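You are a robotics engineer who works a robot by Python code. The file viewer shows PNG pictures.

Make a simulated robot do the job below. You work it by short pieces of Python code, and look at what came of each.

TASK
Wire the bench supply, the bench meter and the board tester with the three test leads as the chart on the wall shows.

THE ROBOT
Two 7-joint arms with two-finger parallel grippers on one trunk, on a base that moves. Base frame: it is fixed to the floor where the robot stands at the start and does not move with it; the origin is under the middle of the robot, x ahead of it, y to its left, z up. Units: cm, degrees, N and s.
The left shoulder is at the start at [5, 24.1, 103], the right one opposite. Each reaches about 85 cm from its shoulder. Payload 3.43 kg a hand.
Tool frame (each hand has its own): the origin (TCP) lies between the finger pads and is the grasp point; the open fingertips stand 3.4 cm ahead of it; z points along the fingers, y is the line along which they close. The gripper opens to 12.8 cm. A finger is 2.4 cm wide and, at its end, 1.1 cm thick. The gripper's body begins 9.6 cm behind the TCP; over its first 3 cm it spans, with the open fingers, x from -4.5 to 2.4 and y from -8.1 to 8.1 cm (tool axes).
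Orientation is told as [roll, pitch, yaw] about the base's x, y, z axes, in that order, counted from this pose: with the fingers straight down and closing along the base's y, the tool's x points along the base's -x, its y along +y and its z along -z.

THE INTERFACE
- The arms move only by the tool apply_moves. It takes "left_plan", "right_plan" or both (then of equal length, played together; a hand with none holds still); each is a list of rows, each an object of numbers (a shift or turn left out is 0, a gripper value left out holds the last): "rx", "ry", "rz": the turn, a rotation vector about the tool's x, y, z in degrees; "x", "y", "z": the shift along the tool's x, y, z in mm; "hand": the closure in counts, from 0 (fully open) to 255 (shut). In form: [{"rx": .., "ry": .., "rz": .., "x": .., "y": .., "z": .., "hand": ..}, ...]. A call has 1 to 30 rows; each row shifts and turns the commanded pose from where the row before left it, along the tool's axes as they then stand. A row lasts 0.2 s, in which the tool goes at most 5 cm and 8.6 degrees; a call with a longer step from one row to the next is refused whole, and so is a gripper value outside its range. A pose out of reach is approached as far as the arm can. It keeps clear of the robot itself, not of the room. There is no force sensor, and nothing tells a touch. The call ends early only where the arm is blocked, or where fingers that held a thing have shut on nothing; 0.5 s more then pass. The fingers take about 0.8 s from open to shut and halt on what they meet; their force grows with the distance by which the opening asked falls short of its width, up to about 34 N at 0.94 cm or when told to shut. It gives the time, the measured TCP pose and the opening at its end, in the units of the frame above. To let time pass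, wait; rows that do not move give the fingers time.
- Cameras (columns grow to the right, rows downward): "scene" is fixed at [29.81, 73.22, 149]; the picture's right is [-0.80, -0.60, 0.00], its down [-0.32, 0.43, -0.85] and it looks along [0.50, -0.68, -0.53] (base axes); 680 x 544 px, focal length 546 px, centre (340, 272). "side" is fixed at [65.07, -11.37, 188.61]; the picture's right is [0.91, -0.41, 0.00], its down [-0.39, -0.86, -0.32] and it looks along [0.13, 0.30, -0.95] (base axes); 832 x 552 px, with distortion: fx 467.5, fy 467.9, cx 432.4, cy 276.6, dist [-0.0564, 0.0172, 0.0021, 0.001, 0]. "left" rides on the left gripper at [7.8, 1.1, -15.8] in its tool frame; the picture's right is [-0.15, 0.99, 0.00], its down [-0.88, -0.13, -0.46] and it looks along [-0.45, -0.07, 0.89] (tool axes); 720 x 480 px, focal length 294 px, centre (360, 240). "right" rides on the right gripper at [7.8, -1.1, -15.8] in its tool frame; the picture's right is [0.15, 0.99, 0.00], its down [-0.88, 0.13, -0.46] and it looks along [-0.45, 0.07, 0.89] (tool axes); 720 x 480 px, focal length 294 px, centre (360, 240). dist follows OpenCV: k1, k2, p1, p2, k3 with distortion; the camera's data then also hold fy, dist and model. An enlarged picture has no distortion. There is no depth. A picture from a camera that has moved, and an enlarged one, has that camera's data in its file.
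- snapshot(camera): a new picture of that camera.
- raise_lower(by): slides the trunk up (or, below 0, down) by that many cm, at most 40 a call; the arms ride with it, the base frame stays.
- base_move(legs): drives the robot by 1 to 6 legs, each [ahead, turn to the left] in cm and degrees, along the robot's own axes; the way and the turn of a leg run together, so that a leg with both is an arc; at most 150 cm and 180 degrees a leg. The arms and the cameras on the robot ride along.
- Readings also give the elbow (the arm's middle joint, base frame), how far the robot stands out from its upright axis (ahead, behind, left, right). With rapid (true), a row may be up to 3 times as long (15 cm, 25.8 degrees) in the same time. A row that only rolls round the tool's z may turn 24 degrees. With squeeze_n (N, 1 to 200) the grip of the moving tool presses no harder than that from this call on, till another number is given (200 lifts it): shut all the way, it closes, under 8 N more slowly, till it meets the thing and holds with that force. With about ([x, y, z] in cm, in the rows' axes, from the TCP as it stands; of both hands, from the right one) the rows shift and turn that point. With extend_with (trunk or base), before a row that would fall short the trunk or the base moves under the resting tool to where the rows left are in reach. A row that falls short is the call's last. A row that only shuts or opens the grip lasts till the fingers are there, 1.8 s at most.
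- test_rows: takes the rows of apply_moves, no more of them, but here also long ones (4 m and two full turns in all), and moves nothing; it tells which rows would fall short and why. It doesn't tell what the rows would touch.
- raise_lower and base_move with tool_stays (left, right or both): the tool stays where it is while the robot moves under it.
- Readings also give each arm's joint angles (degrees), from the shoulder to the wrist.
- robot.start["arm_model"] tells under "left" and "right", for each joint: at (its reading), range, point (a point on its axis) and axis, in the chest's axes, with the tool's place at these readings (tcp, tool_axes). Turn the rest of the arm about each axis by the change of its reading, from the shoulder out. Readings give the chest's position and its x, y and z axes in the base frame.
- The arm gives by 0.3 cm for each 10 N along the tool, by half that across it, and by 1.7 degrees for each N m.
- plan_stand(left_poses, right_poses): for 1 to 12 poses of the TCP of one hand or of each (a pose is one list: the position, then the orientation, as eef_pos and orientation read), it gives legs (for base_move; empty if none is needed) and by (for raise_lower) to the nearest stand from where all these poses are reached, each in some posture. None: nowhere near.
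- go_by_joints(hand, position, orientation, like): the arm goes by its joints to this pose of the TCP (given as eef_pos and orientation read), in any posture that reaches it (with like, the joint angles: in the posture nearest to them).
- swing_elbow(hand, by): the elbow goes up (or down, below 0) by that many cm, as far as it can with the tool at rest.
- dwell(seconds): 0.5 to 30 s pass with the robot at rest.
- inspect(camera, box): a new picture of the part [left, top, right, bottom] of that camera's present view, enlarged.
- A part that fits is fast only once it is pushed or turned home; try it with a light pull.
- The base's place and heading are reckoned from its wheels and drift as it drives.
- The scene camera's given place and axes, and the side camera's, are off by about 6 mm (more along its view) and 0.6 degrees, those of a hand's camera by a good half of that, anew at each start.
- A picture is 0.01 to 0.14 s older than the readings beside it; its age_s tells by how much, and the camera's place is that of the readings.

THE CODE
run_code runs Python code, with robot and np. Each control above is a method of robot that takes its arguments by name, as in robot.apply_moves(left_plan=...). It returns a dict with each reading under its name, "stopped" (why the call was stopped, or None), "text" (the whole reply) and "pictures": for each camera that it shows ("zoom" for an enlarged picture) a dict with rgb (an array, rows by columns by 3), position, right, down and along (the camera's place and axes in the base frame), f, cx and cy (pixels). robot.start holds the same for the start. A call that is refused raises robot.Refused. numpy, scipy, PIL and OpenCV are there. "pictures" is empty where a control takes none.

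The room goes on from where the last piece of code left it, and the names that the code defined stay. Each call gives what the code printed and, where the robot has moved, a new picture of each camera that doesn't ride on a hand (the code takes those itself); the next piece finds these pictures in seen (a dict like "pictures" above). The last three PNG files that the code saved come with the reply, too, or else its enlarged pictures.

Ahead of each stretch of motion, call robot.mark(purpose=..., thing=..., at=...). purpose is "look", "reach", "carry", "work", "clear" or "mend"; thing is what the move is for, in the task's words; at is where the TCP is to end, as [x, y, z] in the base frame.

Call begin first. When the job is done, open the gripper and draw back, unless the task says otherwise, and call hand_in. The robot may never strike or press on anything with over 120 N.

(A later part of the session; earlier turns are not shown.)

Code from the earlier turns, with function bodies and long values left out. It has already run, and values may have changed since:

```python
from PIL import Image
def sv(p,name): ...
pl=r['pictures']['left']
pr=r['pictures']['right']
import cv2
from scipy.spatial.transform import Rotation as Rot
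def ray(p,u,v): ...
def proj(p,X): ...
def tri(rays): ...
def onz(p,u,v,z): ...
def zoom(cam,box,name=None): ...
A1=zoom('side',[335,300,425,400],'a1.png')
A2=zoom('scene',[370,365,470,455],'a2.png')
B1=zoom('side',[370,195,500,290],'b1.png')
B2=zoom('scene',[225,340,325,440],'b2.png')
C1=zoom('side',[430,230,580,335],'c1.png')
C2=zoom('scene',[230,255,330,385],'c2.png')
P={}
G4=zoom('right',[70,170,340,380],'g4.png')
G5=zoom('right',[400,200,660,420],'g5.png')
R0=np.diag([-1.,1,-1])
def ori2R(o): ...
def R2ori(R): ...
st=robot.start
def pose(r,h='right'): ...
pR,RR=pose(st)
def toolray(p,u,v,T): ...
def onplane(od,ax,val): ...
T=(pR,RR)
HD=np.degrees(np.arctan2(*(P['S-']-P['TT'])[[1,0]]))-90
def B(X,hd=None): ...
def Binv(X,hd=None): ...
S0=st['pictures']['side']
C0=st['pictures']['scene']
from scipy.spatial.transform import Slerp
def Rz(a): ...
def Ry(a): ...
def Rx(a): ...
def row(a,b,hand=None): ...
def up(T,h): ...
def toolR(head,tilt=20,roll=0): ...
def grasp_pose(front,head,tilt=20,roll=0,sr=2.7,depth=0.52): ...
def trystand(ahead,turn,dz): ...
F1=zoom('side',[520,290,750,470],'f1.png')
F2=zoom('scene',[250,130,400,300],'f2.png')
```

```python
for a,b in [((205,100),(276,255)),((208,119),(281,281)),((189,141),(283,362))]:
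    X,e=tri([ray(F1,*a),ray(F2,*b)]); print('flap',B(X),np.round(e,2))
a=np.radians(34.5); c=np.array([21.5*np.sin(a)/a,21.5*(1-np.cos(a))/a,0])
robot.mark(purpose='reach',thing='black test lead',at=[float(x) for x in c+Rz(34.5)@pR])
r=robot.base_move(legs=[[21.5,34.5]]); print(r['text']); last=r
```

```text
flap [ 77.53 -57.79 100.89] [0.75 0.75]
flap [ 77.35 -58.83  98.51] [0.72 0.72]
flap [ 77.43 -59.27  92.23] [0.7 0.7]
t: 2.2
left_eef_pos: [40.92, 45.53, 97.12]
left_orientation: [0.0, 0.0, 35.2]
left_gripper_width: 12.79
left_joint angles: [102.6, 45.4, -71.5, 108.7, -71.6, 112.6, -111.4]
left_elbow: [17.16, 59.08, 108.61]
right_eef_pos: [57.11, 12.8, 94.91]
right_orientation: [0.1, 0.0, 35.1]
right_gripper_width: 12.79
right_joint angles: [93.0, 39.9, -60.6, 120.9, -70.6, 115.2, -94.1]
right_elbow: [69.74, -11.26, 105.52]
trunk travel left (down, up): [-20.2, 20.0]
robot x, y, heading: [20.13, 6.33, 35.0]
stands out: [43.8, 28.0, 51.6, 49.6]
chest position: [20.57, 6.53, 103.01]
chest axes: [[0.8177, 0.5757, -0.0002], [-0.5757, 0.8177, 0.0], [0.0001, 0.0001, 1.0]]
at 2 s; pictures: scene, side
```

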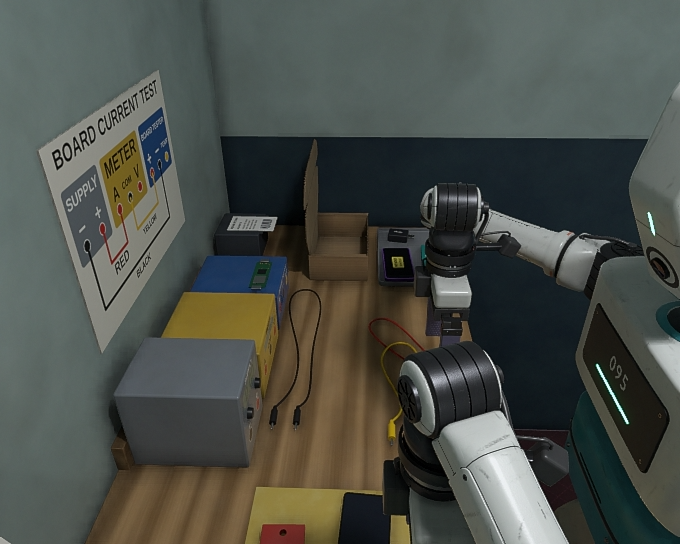

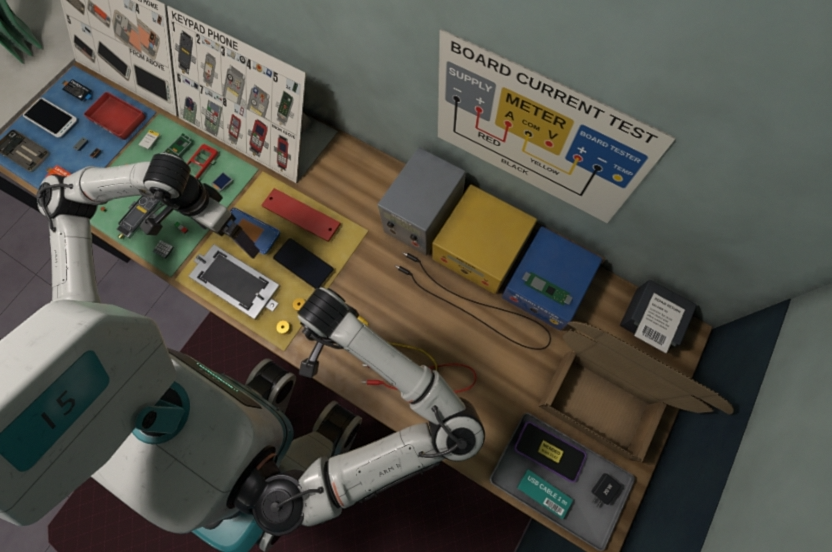

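```python
views={}
def mosaic(cam,k=4,box=None):
    # stitch enlarged tiles into one virtual pinhole picture, k times the plain one
    base=robot.snapshot(camera=cam)['pictures'][cam]; H,W=base['rgb'].shape[:2]
    if box is None: box=[0,0,W,H]
    out=np.zeros((int((box[3]-box[1])*k),int((box[2]-box[0])*k),3),np.uint8)
    q={kk:base[kk] for kk in ['position','right','down','along']}
    q['f']=base['f']*k; q['cx']=(base['cx']-box[0])*k; q['cy']=(base['cy']-box[1])*k
    tw,th=W/k,H/k
    nx=int(np.ceil((box[2]-box[0]-tw)/(tw-4)))+1; ny=int(np.ceil((box[3]-box[1]-th)/(th-4)))+1
    for x0 in np.linspace(box[0],max(box[0],box[2]-tw),max(nx,1)):
        for y0 in np.linspace(box[1],max(box[1],box[3]-th),max(ny,1)):
            t=zoom(cam,[int(round(x0)),int(round(y0)),min(W,int(round(x0+tw))),min(H,int(round(y0+th)))])
            s=q['f']/t['f']
            M=np.array([[s,0,q['cx']-0.5-s*(t['cx']-0.5)],[0,s,q['cy']-0.5-s*(t['cy']-0.5)]])
            w=cv2.warpAffine(np.asarray(t['rgb']).astype(np.uint8),M,out.shape[1::-1],flags=cv2.INTER_LINEAR,borderMode=cv2.BORDER_REPLICATE)
            m=cv2.warpAffine(np.ones(t['rgb'].shape[:2],np.uint8),M,out.shape[1::-1],flags=cv2.INTER_NEAREST)>0
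            out[m]=w[m]
    q['rgb']=out; q['base']=base
    return q
import time; t0=time.time()
views['h0']=mosaic('right',3,[0,0,720,360]); views['h0']['read']=last
print(time.time()-t0, views['h0']['rgb'].shape, views['h0']['position'])
sv(views['h0']['base'],'r.png')
pl1=robot.snapshot(camera='left')['pictures']['left']; sv(pl1,'l.png')
Image.fromarray(views['h0']['rgb'][400:1000,700:1500]).save('c.png')
```

```text
7.9696269035339355 (1080, 2160, 3) [ 51.53   7.48 110.79]
at 2 s; pictures: r.png, l.png, c.png
```

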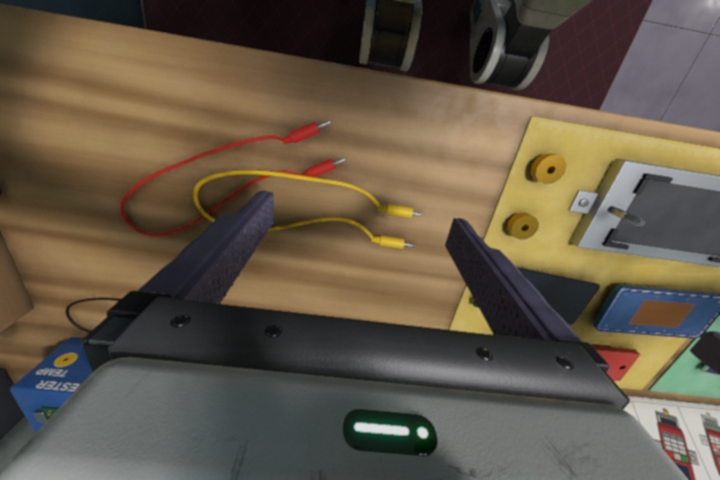

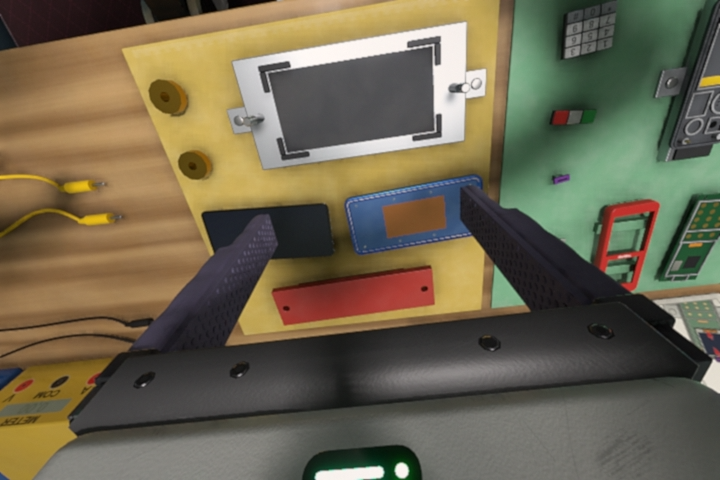

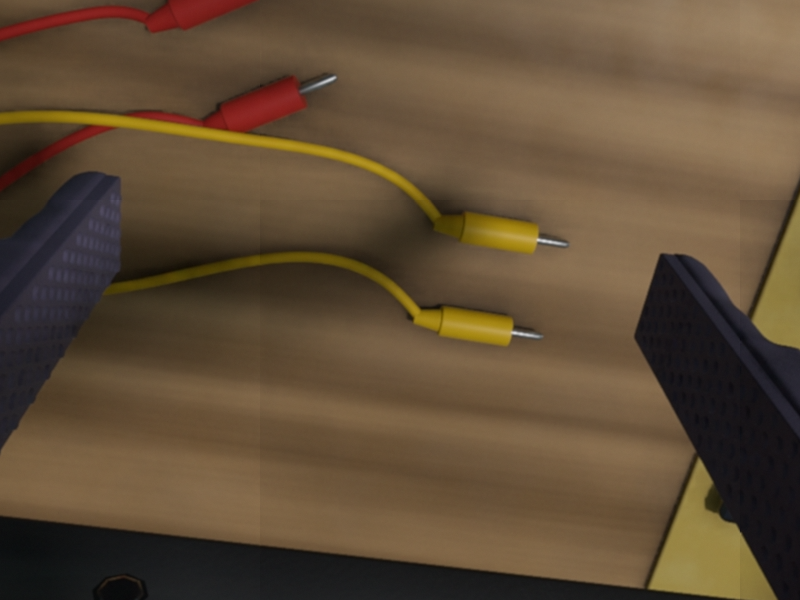

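```python
h0=views['h0']
for k,uv in [('Y1tip',(543,337)),('Y2tip',(569,244)),('R1tip',(336,76.5))]:
    X=onz(h0,uv[0]+700,uv[1]+400,80.8); print(k,B(X),B(P[k]))
print(B(tri([ray(h0,1243,737),ray(pl1,125,217)])[0]),B(tri([ray(h0,1269,644),ray(pl1,107,184)])[0]))
def cnt(w): return float(np.clip(round(255*(1-w/12.8)),0,255))
from scipy.interpolate import make_interp_spline
def bez(ctrl,s):
    c=[np.array(x,float) for x in ctrl]
    while len(c)>1: c=[(1-s)*a+s*b for a,b in zip(c[:-1],c[1:])]
    return c[0]
def path(T0,T1,ctrl=(),rot=(0,1),vmax=4.0,wmax=8.0,nmin=2,ease=0.25):
    # Bezier for the TCP, slerp for the turn; eased at both ends
    sl=Slerp([0,1],Rot.from_matrix([T0[1],T1[1]]))
    ss=np.linspace(0,1,401); ps=np.array([bez([T0[0],*ctrl,T1[0]],s) for s in ss])
    u=np.clip((ss-rot[0])/(rot[1]-rot[0]),0,1)
    if rot!=(0,1): u=u*u*(3-2*u)
    ang=np.degrees(Rot.from_matrix(T0[1].T@T1[1]).magnitude())
    cost=np.maximum(np.linalg.norm(np.diff(ps,axis=0),axis=1)/vmax,np.diff(u)*ang/wmax)+1e-9
    C=np.r_[0,np.cumsum(cost)]
    n=max(nmin,int(np.ceil(C[-1]/(1-ease*0.8))))
    tt=(np.arange(n)+0.5)/n; v=np.minimum(1,0.2+0.8*np.minimum(tt,1-tt)/ease); f=np.cumsum(v)/v.sum()
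    out=[]
    for x in f:
        s=np.interp(x*C[-1],C,ss); out.append((bez([T0[0],*ctrl,T1[0]],s),sl(float(np.clip(np.interp(s,ss,u),0,1))).as_matrix()))
    return out
def rows_of(T0,poses,hand=None):
    rows=[];cur=T0
    for i,T in enumerate(poses):
        h=None
        if hand is not None: h=hand[i] if isinstance(hand,(list,np.ndarray)) else hand
        rows.append(row(cur,T,h)); cur=T
    return rows
log=[]
def run(poses,hand=None,**kw):
    global cmd,last
    r=robot.apply_moves(right_plan=rows_of(cmd,poses,hand),**kw); last=r; cmd=poses[-1]
    p,R=pose(r); log.append((cmd,r['right_eef_pos'],r['right_orientation'],r['right_joint angles'],r['chest position']))
    print('stopped',r['stopped'],'t',r['t'],'cmd',B(cmd[0]),'err',B(p-cmd[0]),Rot.from_matrix(R@cmd[1].T).as_rotvec(degrees=True),'w',r['right_gripper_width'],'\n  q',r['right_joint angles'],'elbow',B(r['right_elbow']),'chest',r['chest position'])
    return r
# best guess of the commanded pose
cam_t=np.array([7.8,-1.1,-15.8])
Rc=ori2R([0,0,35.1]); e1=pose(last)[0]; e2=h0['position']-Rc@cam_t; e3=np.array([20.4,6.45,103.0])+Rc@R0.T@np.array([33.64,-16.03,-7.98])
print(e1,e2,e3); cmd=((e1+e2+e3)/3,Rc)
GK2=grasp_pose(P['K2front']+[0,0,-0.1],127,tilt=22,roll=-3)
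H=(GK2[0]+Binv([-0.3,-0.8,4.5]),GK2[1])
pp=path(cmd,H,ctrl=[H[0]+Binv([-3,-1,7])]); print(len(pp)); print(robot.test_rows(right_plan=rows_of(cmd,pp))['text'])
for T in pp: print(B(T[0]),R2ori(T[1]))
```

```text
Y1tip [ 61.58 -14.26  80.8 ] [ 60.41 -14.91  80.76]
Y2tip [ 57.67 -14.25  80.8 ] [ 56.45 -14.85  80.76]
R1tip [ 53.05 -23.47  80.8 ] [ 51.67 -24.29  80.74]
[ 61.56 -14.21  80.65] [ 57.56 -14.21  80.71]
[57.11 12.8  94.91] [57.28 12.87 94.99] [57.14 12.68 95.02]
15
every row is in reach
[ 55.29 -21.91  95.  ] [ 0.48  0.4  32.9 ]
[ 56.8  -22.05  95.01] [ 1.27  1.11 29.17]
[ 58.84 -22.23  94.98] [ 2.29  2.2  23.93]
[ 61.31 -22.44  94.87] [ 3.46  3.74 17.19]
[ 63.71 -22.61  94.64] [ 4.48  5.49 10.08]
[ 65.9  -22.75  94.31] [5.29 7.37 2.99]
[ 67.87 -22.85  93.87] [ 5.86  9.32 -4.12]
[ 69.64 -22.91  93.34] [  6.18  11.34 -11.25]
[ 71.2  -22.93  92.69] [  6.25  13.37 -18.42]
[ 72.54 -22.92  91.95] [  6.05  15.4  -25.65]
[ 73.67 -22.87  91.09] [  5.58  17.39 -32.97]
[ 74.55 -22.78  90.19] [  4.89  19.2  -39.99]
[ 75.1  -22.69  89.43] [  4.19  20.54 -45.5 ]
[ 75.43 -22.62  88.85] [  3.61  21.45 -49.45]
[ 75.59 -22.57  88.5 ] [  3.24  21.97 -51.79]
at 2 s; pictures: scene, side
```

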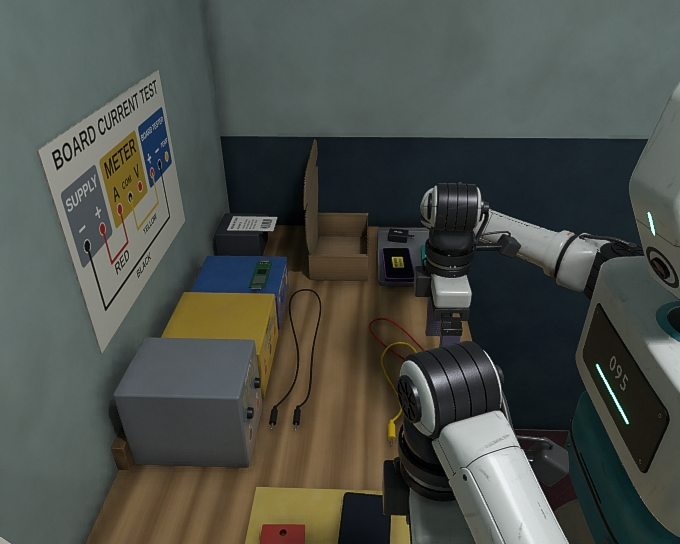

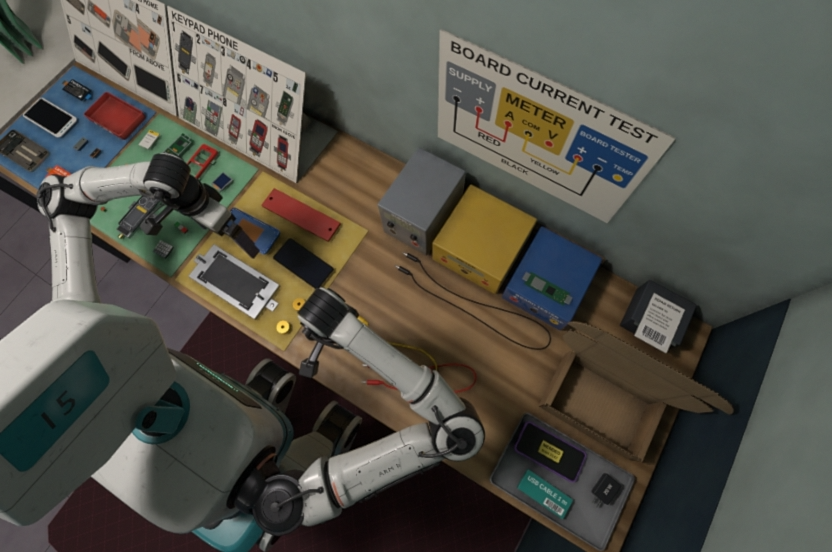

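```python
off=Binv([1.0,0.6,-0.15])
GK2=grasp_pose(P['K2front']+off,127,tilt=22,roll=-3)
H=(GK2[0]+Binv([-0.2,-0.8,4.0]),GK2[1])
pp=path(cmd,H,ctrl=[H[0]+Binv([-3,-1,7])])
robot.mark(purpose='reach',thing='black test lead, first plug',at=GK2[0].tolist())
hand=[float(round(x)) for x in np.minimum(1,(np.arange(len(pp))+1)/7)*cnt(2.6)]
run(pp,hand)
def cap(name,k=3,box=[0,0,720,360],sbox=None):
    views[name]=mosaic('right',k,box); views[name]['read']=last; views[name]['cmd']=cmd
    sv(views[name]['base'],'r.png')
    if sbox is not None:
        views[name+'s']=mosaic('scene',6,sbox); sv(views[name+'s'],'s.png')
    print('cam-based tcp err',B(views[name]['position']-cmd[1]@cam_t-cmd[0]))
views['h0']['cmd']=((e1+e2+e3)/3,Rc)
cap('h1',sbox=[220,320,350,450])
```

```text
stopped None t 5.7 cmd [ 76.69 -21.97  87.95] err [-0.12  0.16 -0.01] [-0.13  0.06 -0.16] w 2.61 
  q [93.5, 38.5, -83.0, 76.3, -73.6, 84.3, -53.7] elbow [ 51.56 -47.55 104.75] chest [20.6, 6.55, 103.0]
cam-based tcp err [-0.08  0.14 -0.07]
at 6 s; pictures: scene, side, r.png, s.png
```

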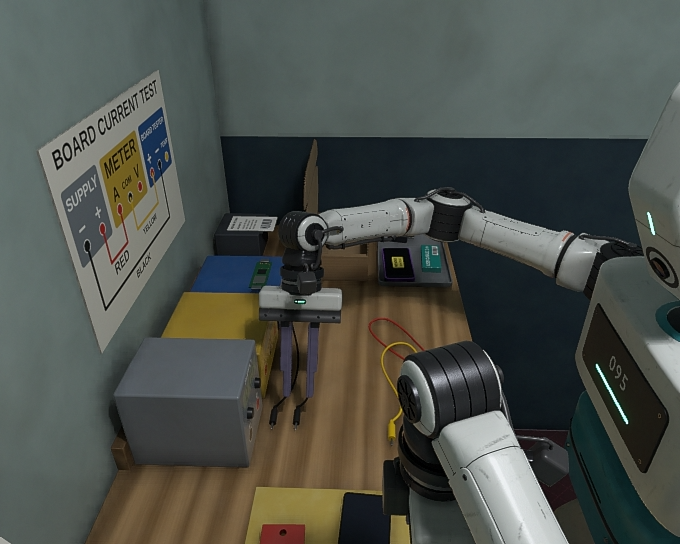

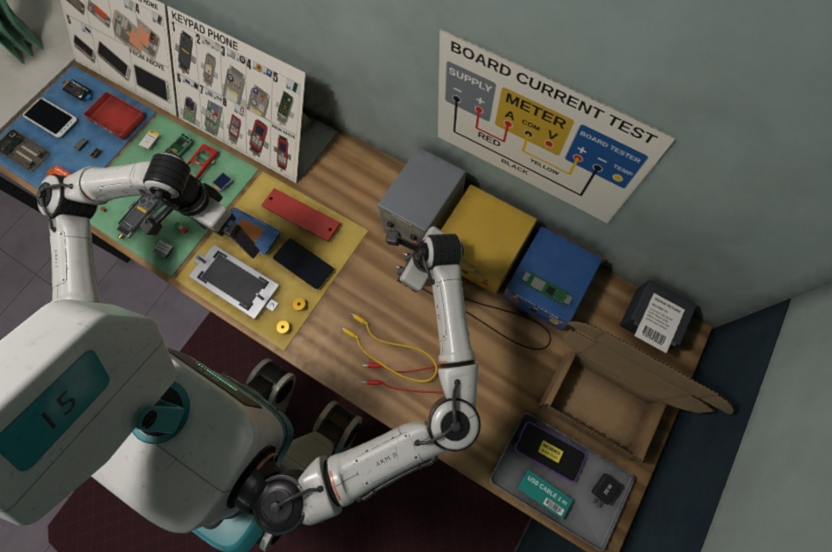

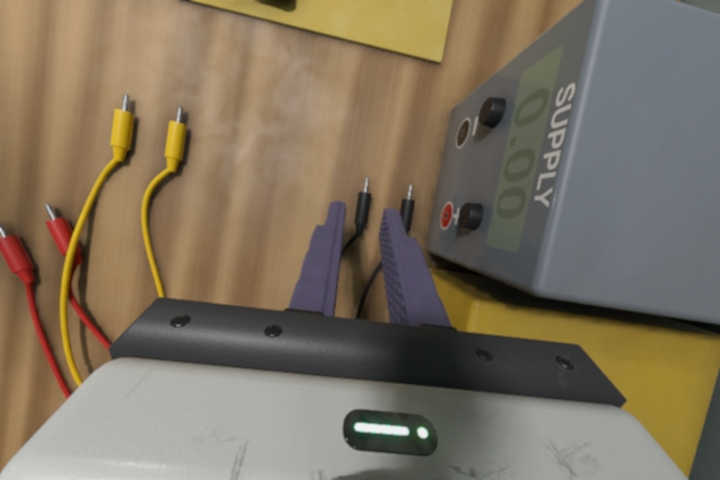

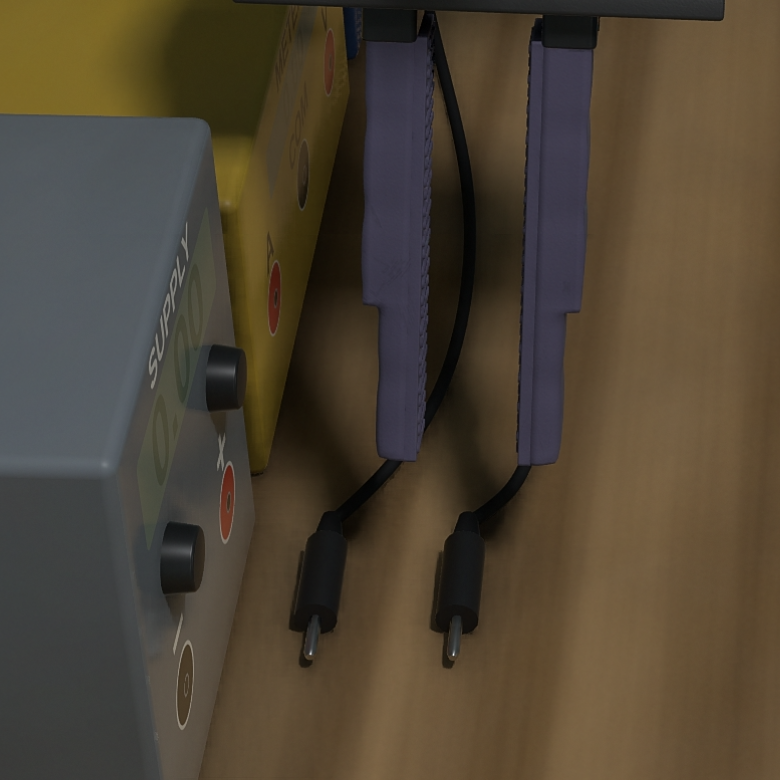

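```python
views['h1']=dict(mosaic('right',4,[0,0,720,400]),read=last,cmd=cmd)
views['h1s']=mosaic('scene',6,[220,270,350,450])
def crop(v,box,s=2,name='c.png',gam=0.7,marks=(),grid=20):
    a=np.asarray(v['rgb'])[box[1]:box[3],box[0]:box[2]].astype(float)
    a=(255*(a/255)**gam).astype(np.uint8); a=cv2.resize(a,None,fx=s,fy=s,interpolation=cv2.INTER_CUBIC).copy()
    for x in range(-(-box[0]//grid)*grid,box[2],grid):
        cv2.line(a,(int((x-box[0])*s),0),(int((x-box[0])*s),6),(255,255,0),1)
        if x%(grid*2)==0: cv2.putText(a,str(x),(int((x-box[0])*s)-12,18),0,0.35,(255,255,0),1)
    for y in range(-(-box[1]//grid)*grid,box[3],grid):
        cv2.line(a,(0,int((y-box[1])*s)),(6,int((y-box[1])*s)),(255,255,0),1)
        if y%(grid*2)==0: cv2.putText(a,str(y),(8,int((y-box[1])*s)+4),0,0.35,(255,255,0),1)
    for m in marks: cv2.circle(a,(int(round(((m[0]-box[0])*s-0.5)*16)),int(round(((m[1]-box[1])*s-0.5)*16))),14,(0,255,0),-1,cv2.LINE_AA,4)
    if name: Image.fromarray(a).save(name)
    return a
crop(views['h1'],[1260,680,1700,1020],2,'c1.png')
crop(views['h1s'],[200,60,760,400],1.5,'c2.png')
crop(views['h1s'],[280,700,600,980],3,'c3.png');
```

```text
at 6 s; pictures: c1.png, c2.png, c3.png
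```

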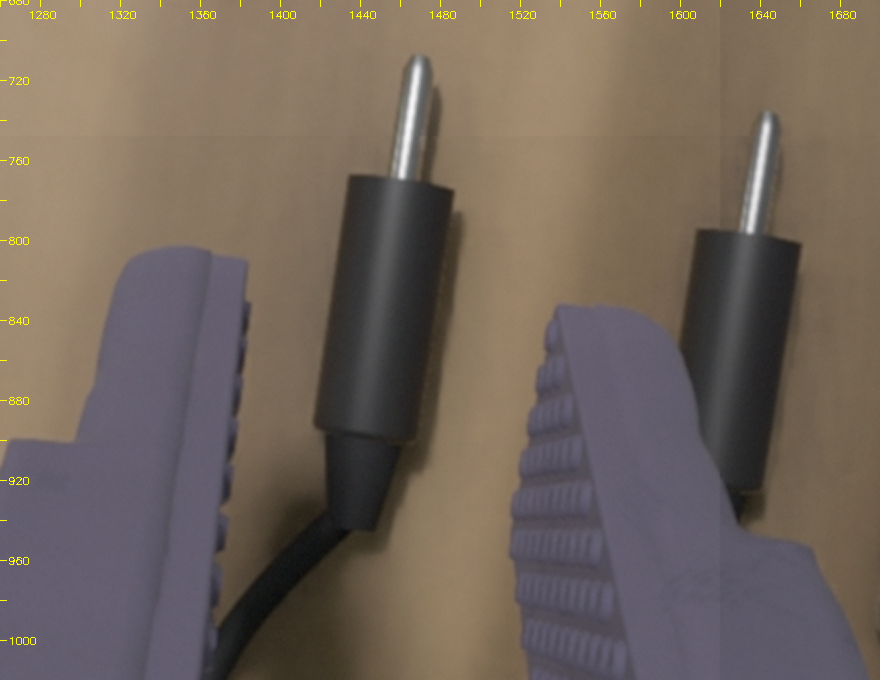

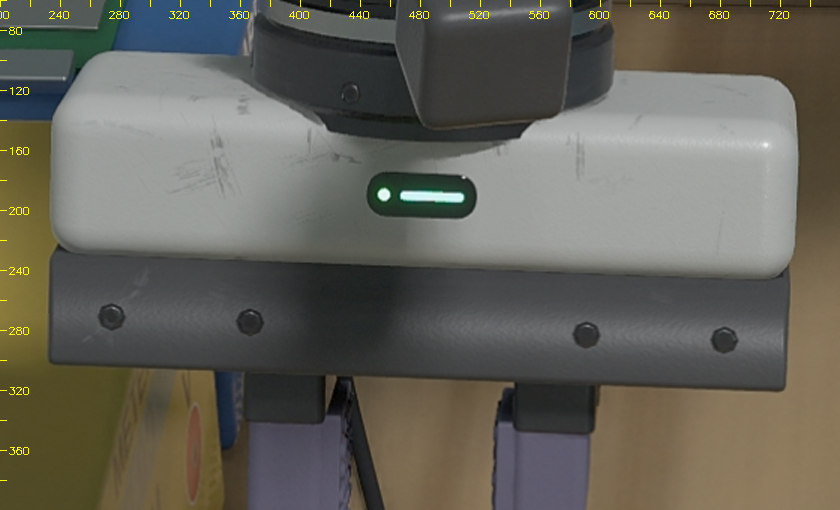

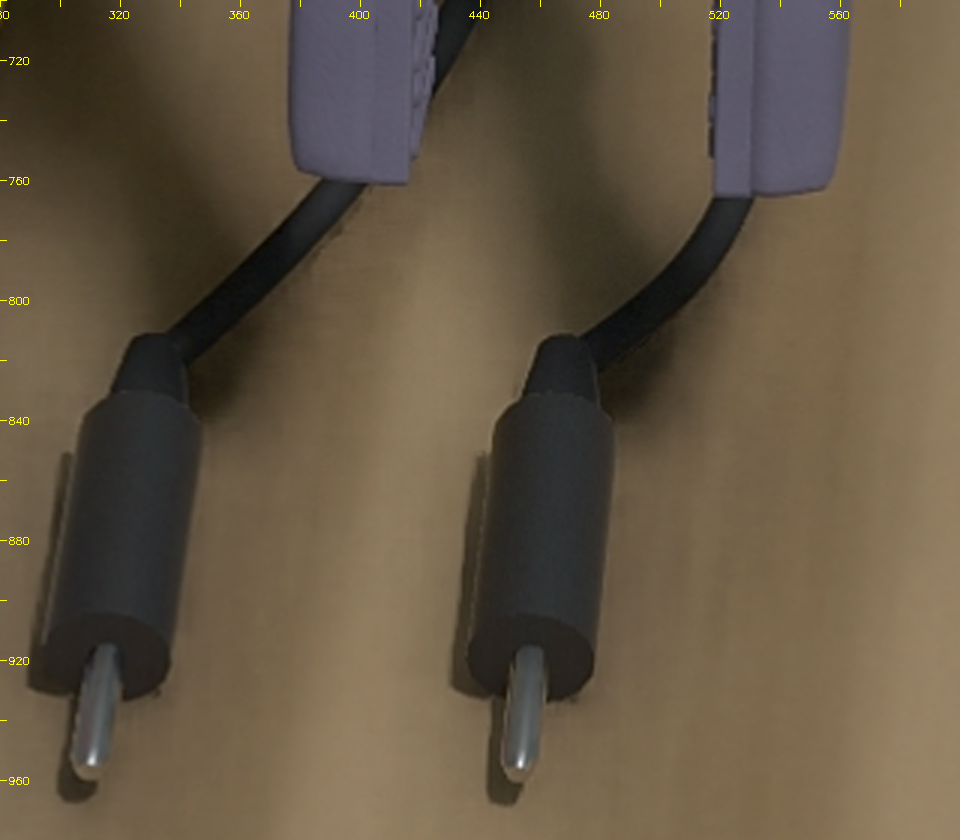

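```python
def sheet(items,name,half=60,s=2,cols=4,gam=0.7):
    tiles=[]
    for it in items:
        v,u0,v0=it[:3]; marks=it[3] if len(it)>3 else ()
        u0=int(round(u0));v0=int(round(v0)); pad=half*3
        img=cv2.copyMakeBorder(np.asarray(v['rgb']).astype(np.uint8),pad,pad,pad,pad,cv2.BORDER_CONSTANT)
        a=img[v0-half+pad:v0+half+pad,u0-half+pad:u0+half+pad].astype(float)
        a=(255*(a/255)**gam).astype(np.uint8); a=cv2.resize(a,None,fx=s,fy=s,interpolation=cv2.INTER_CUBIC).copy()
        for m in marks: cv2.circle(a,(int(round(((m[0]-u0+half)*s-0.5)*16)),int(round(((m[1]-v0+half)*s-0.5)*16))),14,(0,255,0),-1,cv2.LINE_AA,4)
        a[0,:]=255;a[:,0]=255; tiles.append(a)
    while len(tiles)%cols: tiles.append(np.zeros_like(tiles[0]))
    Image.fromarray(np.vstack([np.hstack(tiles[i:i+cols]) for i in range(0,len(tiles),cols)])).save(name)
h1=views['h1']; h1s=views['h1s']
sheet([(h1,724,1284),(h1,1096,1324),(h1,1940,1416),(h1,2256,1452),(h1,716,470),(h1,500,420),(h1,210,860),(h1,1766,248),(h1,630,1190),(h1,2320,1380),(h0,1596,348),(h0,970,375)],'c1.png')
sheet([(h0,1200,730),(h0,1225,636),(h0,1000,490),(A1,280,88),(A1,226,165),(A1,350,357),(A1,345,450),(A2,170,450),(A2,320,455),(A2,445,205),(A2,550,160)],'c2.png')
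views['sc0']=mosaic('scene',6,[220,440,350,530]); views['sd0']=mosaic('side',6,[260,200,400,360])
sheet([(views['sc0'],219,282),(views['sd0'],646,186),(views['sd0'],140,900)],'c3.png',cols=3)
```

```text
at 6 s; pictures: c1.png, c2.png, c3.png
```

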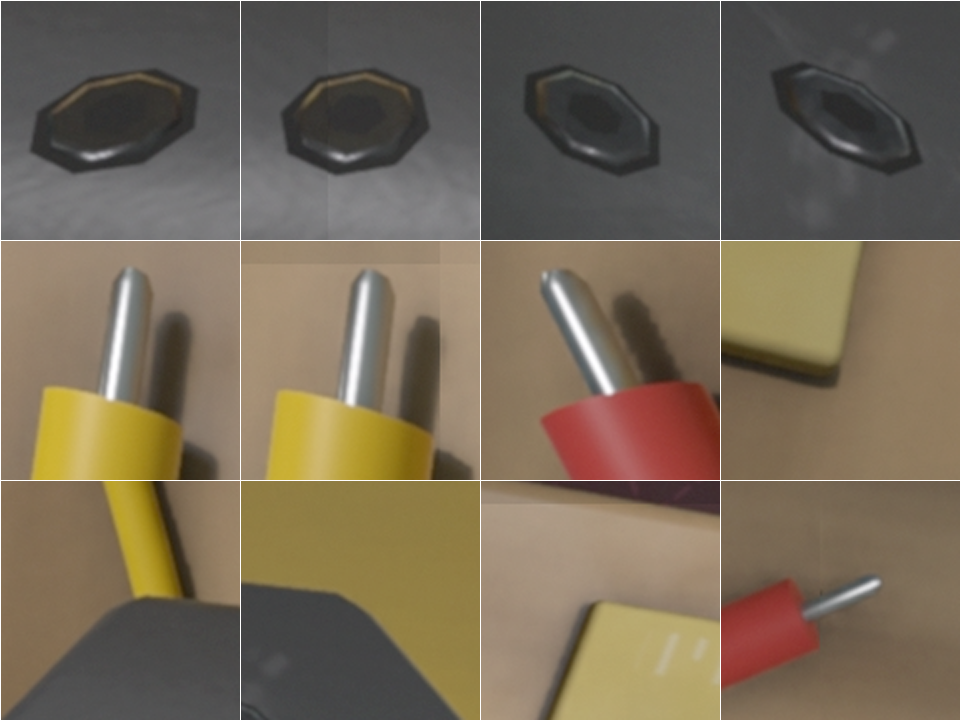

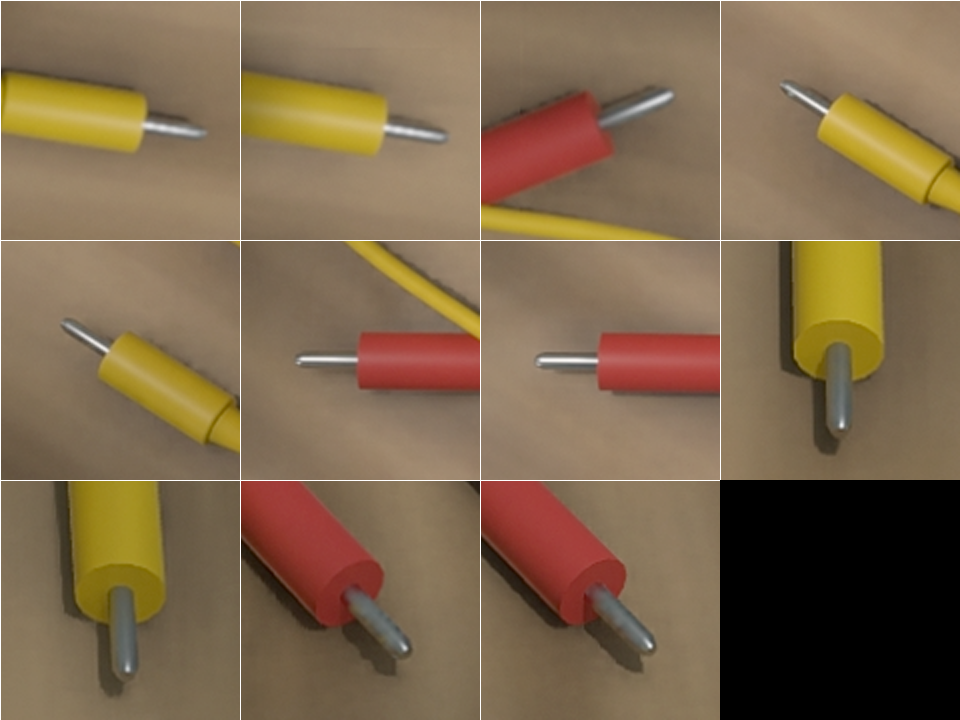

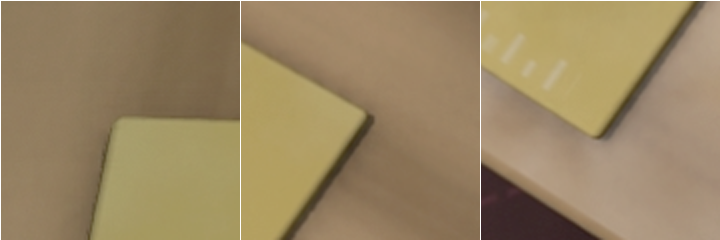

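```python
from scipy.optimize import least_squares, minimize
from scipy.ndimage import map_coordinates, gaussian_filter
def ringfit(v,X,uv0,rad=1.0):
    img=np.asarray(v['rgb']).astype(float); w=gaussian_filter(img.min(axis=2),0.7)
    th=np.linspace(0,2*np.pi,90,endpoint=False); L=Binv([0,1,0]); Z=np.array([0,0,1.])
    c=proj(v,X); base=np.array([proj(v,X+rad*(np.cos(t)*L+np.sin(t)*Z)) for t in th])-c
    tg=np.roll(base,-1,0)-np.roll(base,1,0); nr=np.c_[tg[:,1],-tg[:,0]]; nr/=np.linalg.norm(nr,axis=1)[:,None]
    d=max(2.0,0.1*np.abs(base).max())
    def S(q): return map_coordinates(w,[q[:,1]-0.5,q[:,0]-0.5],order=1,mode='nearest')
    def f(x):
        q=base*x[2]+x[:2]; return -np.mean(S(q)-np.maximum(S(q+d*nr),S(q-d*nr)))
    best=min(((f(np.array([uv0[0]+a,uv0[1]+b,s])),a,b,s) for a in range(-8,9,1) for b in range(-8,9,1) for s in (0.92,0.97,1.02,1.07,1.12)))
    x0=np.array([uv0[0]+best[1],uv0[1]+best[2],best[3]])
    r=minimize(f,x0,method='Nelder-Mead',options=dict(initial_simplex=[x0,x0+[.7,0,0],x0+[0,.7,0],x0+[0,0,.02]]))
    return r.x[:2],r.x[2],-r.fun
views.update(A1=A1,A2=A2,B1=B1,B2=B2,C1=C1,C2=C2)
camof={'A1':'side','B1':'side','C1':'side','sd0':'side','A2':'scene','B2':'scene','C2':'scene','sc0':'scene','h1s':'scene','h0':'hand','h1':'hand'}
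restof={'h0':'h0','h1':'h1','h1s':'h1'}
O=[]
def add(v,**kw):
    for k,uv in kw.items(): O.append((v,k,np.array(uv,float)))
add('h1',K2t=(1469,714),K2f=(1460.5,771.2),K2r=(1442.2,897),K1t=(1643.5,742),K1f=(1634.2,798),fm=(1383.5,810),fp=(1538,832.5),
    s0=(721.5,1284.5),s1=(1094,1324.5),s2=(1936,1415.5),s3=(2259,1451),Y1t=(721.5,432.5),Y1f=(712.5,493),Y2t=(506,383),Y2f=(497.7,445.5),R1t=(188,821.5),R1f=(221.2,881.2),matF=(1765,251))
add('h1s',K2t=(453,954.7),K2f=(457,919),K2r=(464.7,845),K1t=(310,954),K1f=(316,918.7),fp=(415.7,761.3),fm=(518.7,765.3),s3=(274.3,271.3),s2=(366.7,274.7),s1=(590.7,283),s0=(683,286.7))
add('h0',matN=(1593,348),R2t=(986,367),R2f=(952.7,381.2),Y1t=(1238.5,736),Y1f=(1211,731.5),Y2t=(1264,643.5),Y2f=(1235.7,638.7),R1t=(1032.5,478.5),R1f=(1000,491))
add('A1',Y1t=(254,72),Y1f=(275.7,85.2),Y2t=(200.5,148),Y2f=(222.5,161.5),R1t=(321.5,357.5),R1f=(350,357.5),R2t=(316,450.5),R2f=(345,450.7))
add('A2',Y1t=(170,483.5),Y1f=(169.5,445),Y2t=(322.5,489.5),Y2f=(320.2,452),R1t=(465.5,228.5),R1f=(439.5,201.5),R2t=(572.5,182),R2f=(546.5,156))
add('sc0',matF=(216.5,280.5)); add('sd0',matF=(650.5,183),matN=(139,909.5))
add('B1',K1t=(230.5,334.3),K1f=(254,347),K2t=(183.5,409.3),K2f=(208,422))
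def addsock(vn,k,uv0,X):
    uv,s,q=ringfit(views[vn],X,uv0); print(vn,k,uv,uv-np.array(uv0),round(s,3),round(q,1)); O.append((vn,k,uv))
for vn,k,uv in [('B1','S-',(171.5,213)),('B1','S+',(300,285)),('B1','MA',(469,378)),('B1','MCOM',(585.5,443.5)),('C1','MV',(309.5,278)),('C1','T+',(460.5,363)),('C1','T-',(565,420.5)),('C1','TT',(670,479.5)),
  ('h1s','S-',(185.5,984)),('B2','S+',(247.5,346)),('B2','MA',(290.5,161)),('B2','MCOM',(316,49)),('C2','MV',(319,316)),('C2','T+',(341,219)),('C2','T-',(354.5,158)),('C2','TT',(367.5,104))]:
    addsock(vn,k,uv,P[k])
addsock('h1','S-',(1852,532),P['S-']+off); addsock('h1','S+',(1788,862),P['S+']+off)
```

```text
B1 S- [171.91 213.16] [0.41 0.16] 1.062 20.3
B1 S+ [300.26 284.73] [ 0.26 -0.27] 1.053 16.6
B1 MA [468.69 378.52] [-0.31  0.52] 1.074 19.8
B1 MCOM [585.94 443.89] [0.44 0.39] 1.08 21.4
C1 MV [309.6  278.81] [0.1  0.81] 1.074 20.8
C1 T+ [460.67 363.07] [0.17 0.07] 1.093 16.5
C1 T- [564.88 420.97] [-0.12  0.47] 1.088 22.4
C1 TT [670.61 480.03] [0.61 0.53] 1.08 20.0
h1s S- [185.18 984.83] [-0.32  0.83] 1.044 24.5
B2 S+ [247.03 346.62] [-0.47  0.62] 1.039 17.8
B2 MA [289.87 161.27] [-0.63  0.27] 1.059 18.5
B2 MCOM [315.75  49.51] [-0.25  0.51] 1.067 16.6
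C2 MV [318.58 315.45] [-0.42 -0.55] 1.057 9.3
C2 T+ [341.16 218.63] [ 0.16 -0.37] 1.064 2.4
C2 T- [354.66 159.3 ] [0.16 1.3 ] 1.074 1.3
C2 TT [372.71 105.58] [5.21 1.58] 0.911 0.7
h1 S- [1851.66  533.05] [-0.34  1.05] 1.004 38.4
h1 S+ [1786.42  862.99] [-1.58  0.99] 1.01 34.9
at 6 s; pictures: none, as the robot has not moved
```

```python
def Rcam(p):
    M=np.c_[p['right'],p['down'],p['along']]; U,_,Vt=np.linalg.svd(M); return U@Vt
Rm0=Rot.from_matrix([views[k]['cmd'][1].T@Rcam(views[k]) for k in ['h0','h1']]).mean().as_matrix()
SOCK=['S-','S+','MA','MCOM','MV','T+','T-','TT']
def dR(v): return Rot.from_rotvec(v,degrees=True).as_matrix()
W={}
def solve(verbose=True):
    global sol,W
    rests=sorted(set(restof[v] for v,_,_ in O if v in restof))
    names=sorted(set(k for _,k,_ in O if k not in ('fm','fp','s0','s1','s2','s3')))
    x0=[np.zeros(18),[2.2,4.7,2.7,-10.5],[1.15,0.07,3.4],np.zeros(6*len(rests))]
    for k in names:
        if k in W: x0.append(W[k])
        else:
            X=tri([ray(views[v],*uv) for v,kk,uv in O if kk==k])[0]
            if k.startswith('@'):
                T=views[restof[[v for v,kk,uv in O if kk==k][0]]]['cmd']; X=np.array([2.,0,2.5])
            x0.append(X)
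    x0=np.concatenate(x0)
    def unpack(x):
        s={'scene':(C0['position']+x[0:3],dR(x[3:6])@RC0),'side':(S0['position']+x[6:9],dR(x[9:12])@RS0),'mount':(cam_t+x[12:15],dR(x[15:18])@Rm0),'scr':x[18:22],'fin':x[22:25],'rest':{},'W':{},'x':x}
        i=25
        for r in rests:
            c=views[r]['cmd']; s['rest'][r]=(c[0]+x[i:i+3],dR(x[i+3:i+6])@c[1]); i+=6
        for k in names: s['W'][k]=x[i:i+3]; i+=3
        return s
    def res(x,show=False):
        s=unpack(x); out=[]
        for v,k,uv in O:
            V=views[v]; T=s['rest'].get(restof.get(v))
            if camof[v]=='hand': c=(T[0]+T[1]@s['mount'][0],T[1]@s['mount'][1])
            else: c=s[camof[v]]
            if k in('fm','fp'):
                w=views[restof[v]]['read']['right_gripper_width']; X=T[0]+T[1]@np.array([s['fin'][0],(1 if k=='fp' else -1)*(w/2+s['fin'][1]),s['fin'][2]])
            elif k in('s0','s1','s2','s3'):
                q=s['scr']; X=T[0]+T[1]@np.array([q[0],[-q[1],-q[2],q[2],q[1]][int(k[1])],q[3]])
            elif k.startswith('@'): X=T[0]+T[1]@s['W'][k]
            else: X=s['W'][k]
            d=c[1].T@(X-c[0]); e=(np.array([V['cx'],V['cy']])+V['f']*d[:2]/d[2]-uv)*d[2]/V['f']
            if show and np.abs(e).max()>0.05: print('  res',v,k,e)
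            out+=list(e/(0.06 if k.startswith('mat') else 0.025))
        out+=list(x[0:3]/0.9)+list(x[3:6]/0.7)+list(x[6:9]/0.9)+list(x[9:12]/0.7)+list(x[12:15]/0.4)+list(x[15:18]/0.4)
        out+=list((s['fin']-[1.15,0.07,3.4])/[0.06,0.05,0.05])
        for i,r in enumerate(rests):
            k=views[r].get('loose',1)
            out+=list(x[25+6*i:28+6*i]/(0.06*k))+list(x[28+6*i:31+6*i]/(0.15*k))
        zs=np.array([s['W'][k][2] for k in names if k[0] in 'KYR']); out+=list((zs-zs.mean())/0.02)
        zs=np.array([s['W'][k][2] for k in SOCK]); out+=list((zs-zs.mean())/0.02)
        return np.array(out)
    r=least_squares(res,x0,loss='soft_l1',f_scale=2); sol=unpack(r.x); W.update(sol['W'])
    if verbose:
        res(r.x,True); print('cost',r.cost,len(r.fun)-len(x0)); print('scene',r.x[:6],'side',r.x[6:12],'mount',r.x[12:18],r.x[18:25])
        for i,k in enumerate(rests): print(k,B(r.x[25+6*i:28+6*i]),B(r.x[28+6*i:31+6*i]))
        for k in names: print(k,W[k] if k[0]=='@' else B(W[k]))
RC0=Rcam(C0); RS0=Rcam(S0)
solve()
```

```text
res C1 TT [-0.04  0.06]
  res C2 TT [-0.14 -0.03]
cost 32.89966653023957 106
scene [-0.36  0.97  0.56  0.3  -0.33  0.66] side [ 0.39  0.31 -0.43  0.23  0.13 -0.02] mount [ 0.51 -0.38 -0.51 -0.15  0.08  0.01] [  2.31   5.31   2.91 -10.45   1.12   0.09   3.41]
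h0 [ 0.03 -0.02  0.  ] [-0.02 -0.03 -0.04]
h1 [-0.03  0.01 -0.01] [ 0.02  0.06 -0.02]
K1f [ 80.95 -18.24  80.51]
K1t [ 80.93 -17.02  80.5 ]
K2f [ 77.05 -18.38  80.51]
K2r [ 77.15 -21.14  80.5 ]
K2t [ 77.01 -17.15  80.5 ]
MA [ 83.32 -27.43  83.87]
MCOM [ 83.34 -33.02  83.87]
MV [ 83.36 -38.6   83.87]
R1f [ 53.32 -25.01  80.49]
R1t [ 52.69 -23.96  80.51]
R2f [ 50.02 -26.96  80.5 ]
R2t [ 49.41 -25.93  80.51]
S+ [ 83.29 -19.24  83.87]
S- [ 83.27 -12.86  83.87]
T+ [ 83.39 -46.27  83.87]
T- [ 83.41 -51.45  83.87]
TT [ 83.32 -56.61  83.87]
Y1f [ 61.37 -15.75  80.52]
Y1t [ 61.39 -14.58  80.49]
Y2f [ 57.4  -15.7   80.51]
Y2t [ 57.42 -14.53  80.49]
matF [81.6  -6.24 80.22]
matN [45.79 -6.23 79.73]
at 6 s; pictures: none, as the robot has not moved
```

```python
O=[(v,k,np.array([367.5,104.]) if (v,k)==('C2','TT') else uv) for v,k,uv in O]; solve(False)
def heading(a,b): return np.degrees(np.arctan2((a-b)[1],(a-b)[0]))
hK2=heading(W['K2t'],W['K2r']); HN=heading(W['S-'],W['TT'])-90; print(hK2,HN,B(W['K2f']),B(W['TT']))
GK2=grasp_pose(W['K2f'],hK2,tilt=22,roll=-3,depth=0.46); print(B(GK2[0]-cmd[0]))
robot.mark(purpose='reach',thing='black test lead, first plug',at=GK2[0].tolist())
pp=path(cmd,GK2,ctrl=[GK2[0]+[0,0,1.8]],vmax=1.2)
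run(pp+[pp[-1]],[cnt(2.6)]*len(pp)+[255])
cap('g1',4,[250,100,520,330],sbox=[230,330,340,450])
crop(views['g1'],[200,200,700,600],2,'c1.png');
```

```text
126.45974761281657 34.716330147253316 [ 77.05 -18.38  80.51] [ 83.45 -56.63  83.88]
[ 0.3   0.73 -4.31]
stopped None t 8.0 cmd [ 76.99 -21.24  83.64] err [-0.05 -0.19  0.2 ] [-0.35  0.01  0.12] w 1.07 
  q [89.4, 38.0, -84.1, 76.6, -75.9, 79.9, -54.0] elbow [ 51.73 -47.46 102.67] chest [20.6, 6.55, 103.0]
cam-based tcp err [-0.06 -0.11  0.03]
at 8 s; pictures: scene, side, r.png, s.png, c1.png
```

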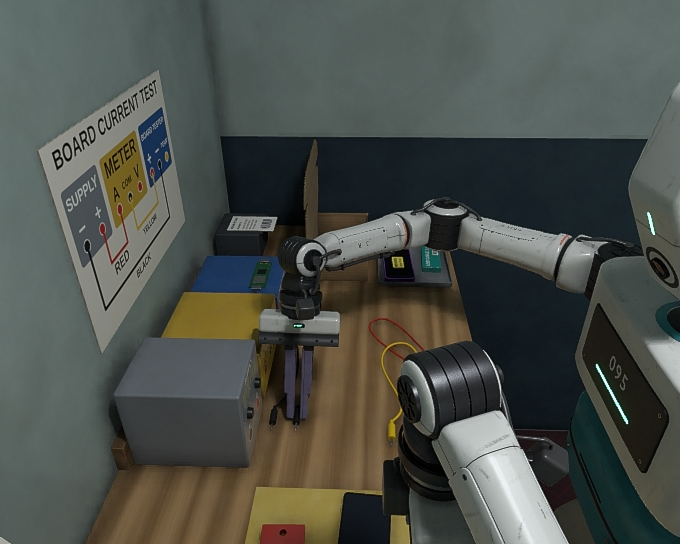

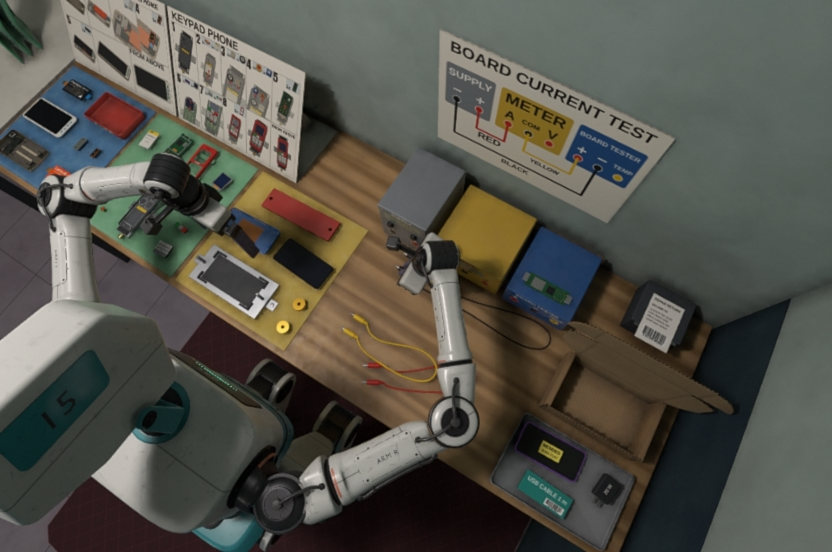

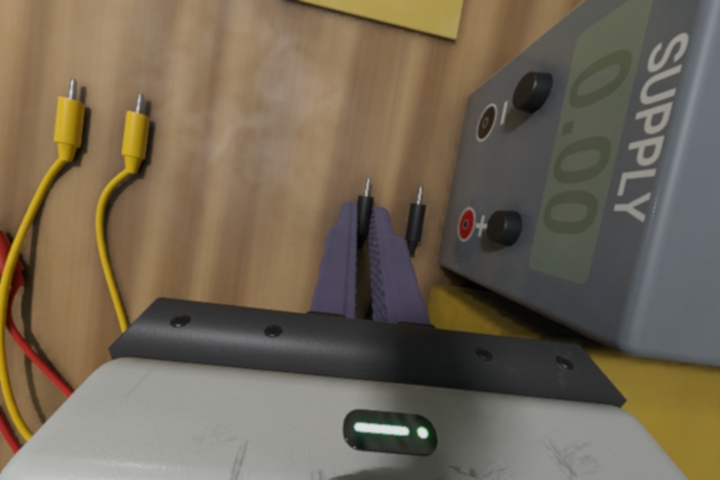

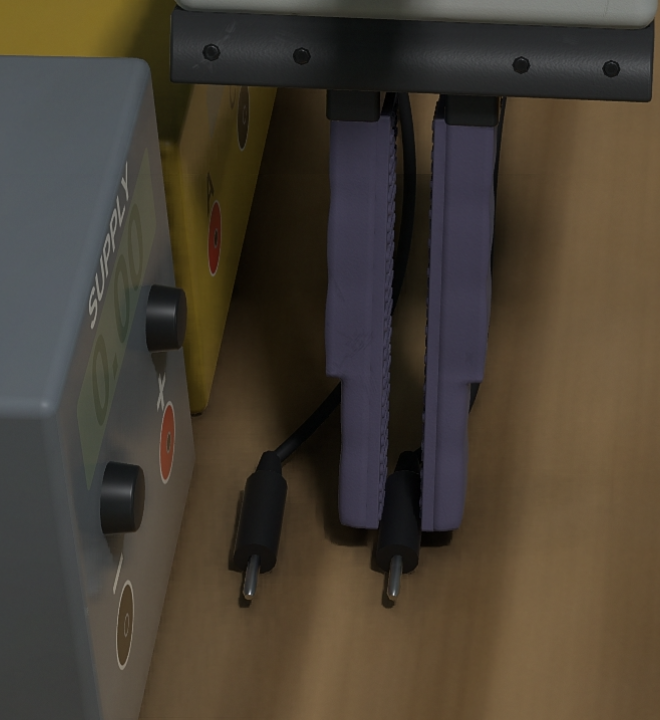

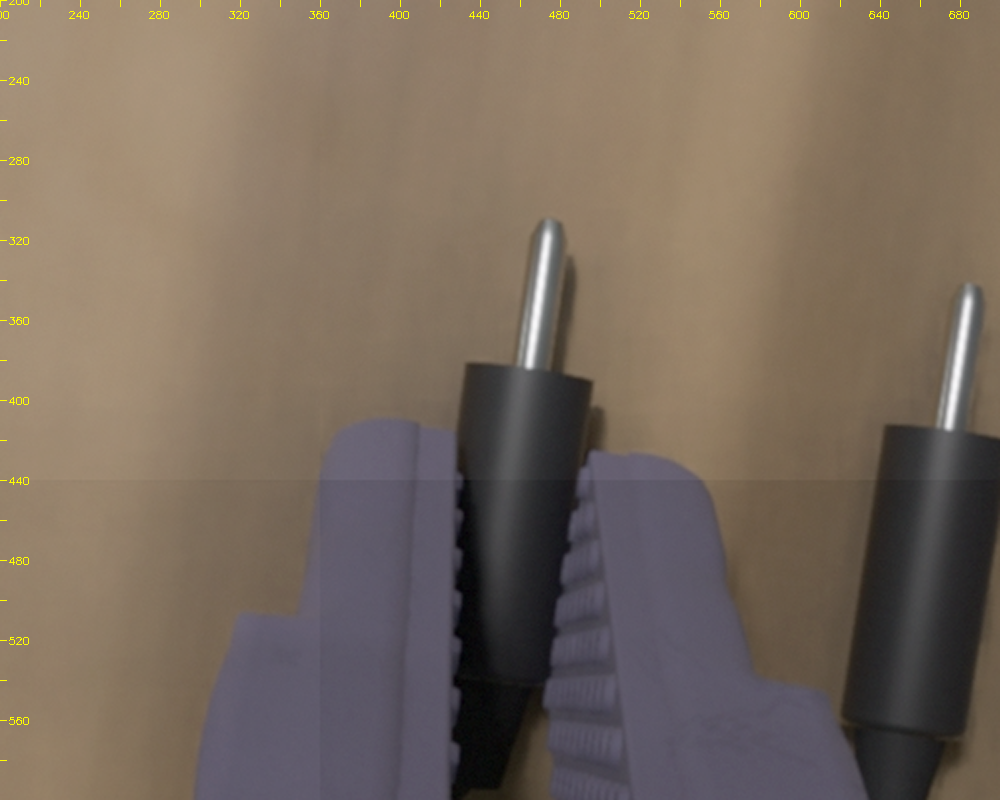

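```python
def cam(vn,T=None):
    V=views[vn]
    if camof[vn]=='hand':
        if T is None: T=sol['rest'].get(restof[vn],V['cmd'])
        c=(T[0]+T[1]@sol['mount'][0],T[1]@sol['mount'][1])
    else: c=sol[camof[vn]]
    return dict(position=c[0],right=c[1][:,0],down=c[1][:,1],along=c[1][:,2],f=V['f'],cx=V['cx'],cy=V['cy'],rgb=V['rgb'])
def toolpts(w):
    q=sol['scr']; f=sol['fin']
    d={'s%d'%i:np.array([q[0],y,q[3]]) for i,y in enumerate([-q[1],-q[2],q[2],q[1]])}
    d['fm']=np.array([f[0],-w/2-f[1],f[2]]); d['fp']=np.array([f[0],w/2+f[1],f[2]]); return d
def cap(name,sbox=None,box=[0,0,720,360],k=4):
    views[name]=mosaic('right',k,box); views[name]['read']=last; views[name]['cmd']=cmd; camof[name]='hand'; restof[name]=name
    sv(views[name]['base'],'r.png')
    if sbox is not None:
        views[name+'s']=mosaic('scene',6,sbox); sv(views[name+'s'],'s.png'); camof[name+'s']='scene'; restof[name+'s']=name
    print('cam-based tcp err',B(views[name]['position']-cmd[1]@cam_t-cmd[0]))
cap('g1',sbox=[230,330,340,450])
c=cam('g1'); cs=cam('g1s'); tp=toolpts(1.07)
ks=['K2t','K2f','K1t','K1f','Y1t','Y1f','Y2t','Y2f']
it=[(c,*proj(c,W[k]),[proj(c,W[k])]) for k in ks]
for k in ks: print(k,proj(c,W[k]))
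for k in ['K2t','K2f']: it.append((cs,*proj(cs,W[k]),[proj(cs,W[k])])); print(k,proj(cs,W[k]))
for k in tp: u=proj(cs,cmd[0]+cmd[1]@tp[k]); it.append((cs,*u,[u])); print(k,u)
sheet(it[:8],'c1.png',half=60,s=2); sheet(it[8:],'c2.png',half=30,s=4)
def addsock(vn,k,rad=1.04):
    c=cam(vn); u0=proj(c,W[k]); uv,s,q=ringfit(c,W[k],u0,rad); print(vn,k,uv,'off',uv-u0,round(s,3),round(q,1)); 
    if q>8: O.append((vn,k,uv))
addsock('g1','S-'); addsock('g1','S+')
```

```text
cam-based tcp err [-0.06 -0.11  0.03]
K2t [1473.04  723.49]
K2f [1463.65  791.88]
K1t [1682.34  755.2 ]
K1f [1671.55  821.16]
Y1t [556.65 388.7 ]
Y1f [546.58 461.61]
Y2t [286.51 330.44]
Y2f [277.84 405.32]
K2t [393.33 594.42]
K2f [397.07 559.48]
s0 [612.19  73.89]
s1 [521.92  70.01]
s2 [302.54  60.56]
s3 [212.03  56.67]
fm [421.15 535.29]
fp [376.19 533.44]
g1 S- [1944.07  492.14] off [ 0.11 -6.34] 1.009 46.1
g1 S+ [1864.6   897.61] off [ 0.03 -7.06] 1.006 44.4
at 8 s; pictures: s.png, c1.png, c2.png
```

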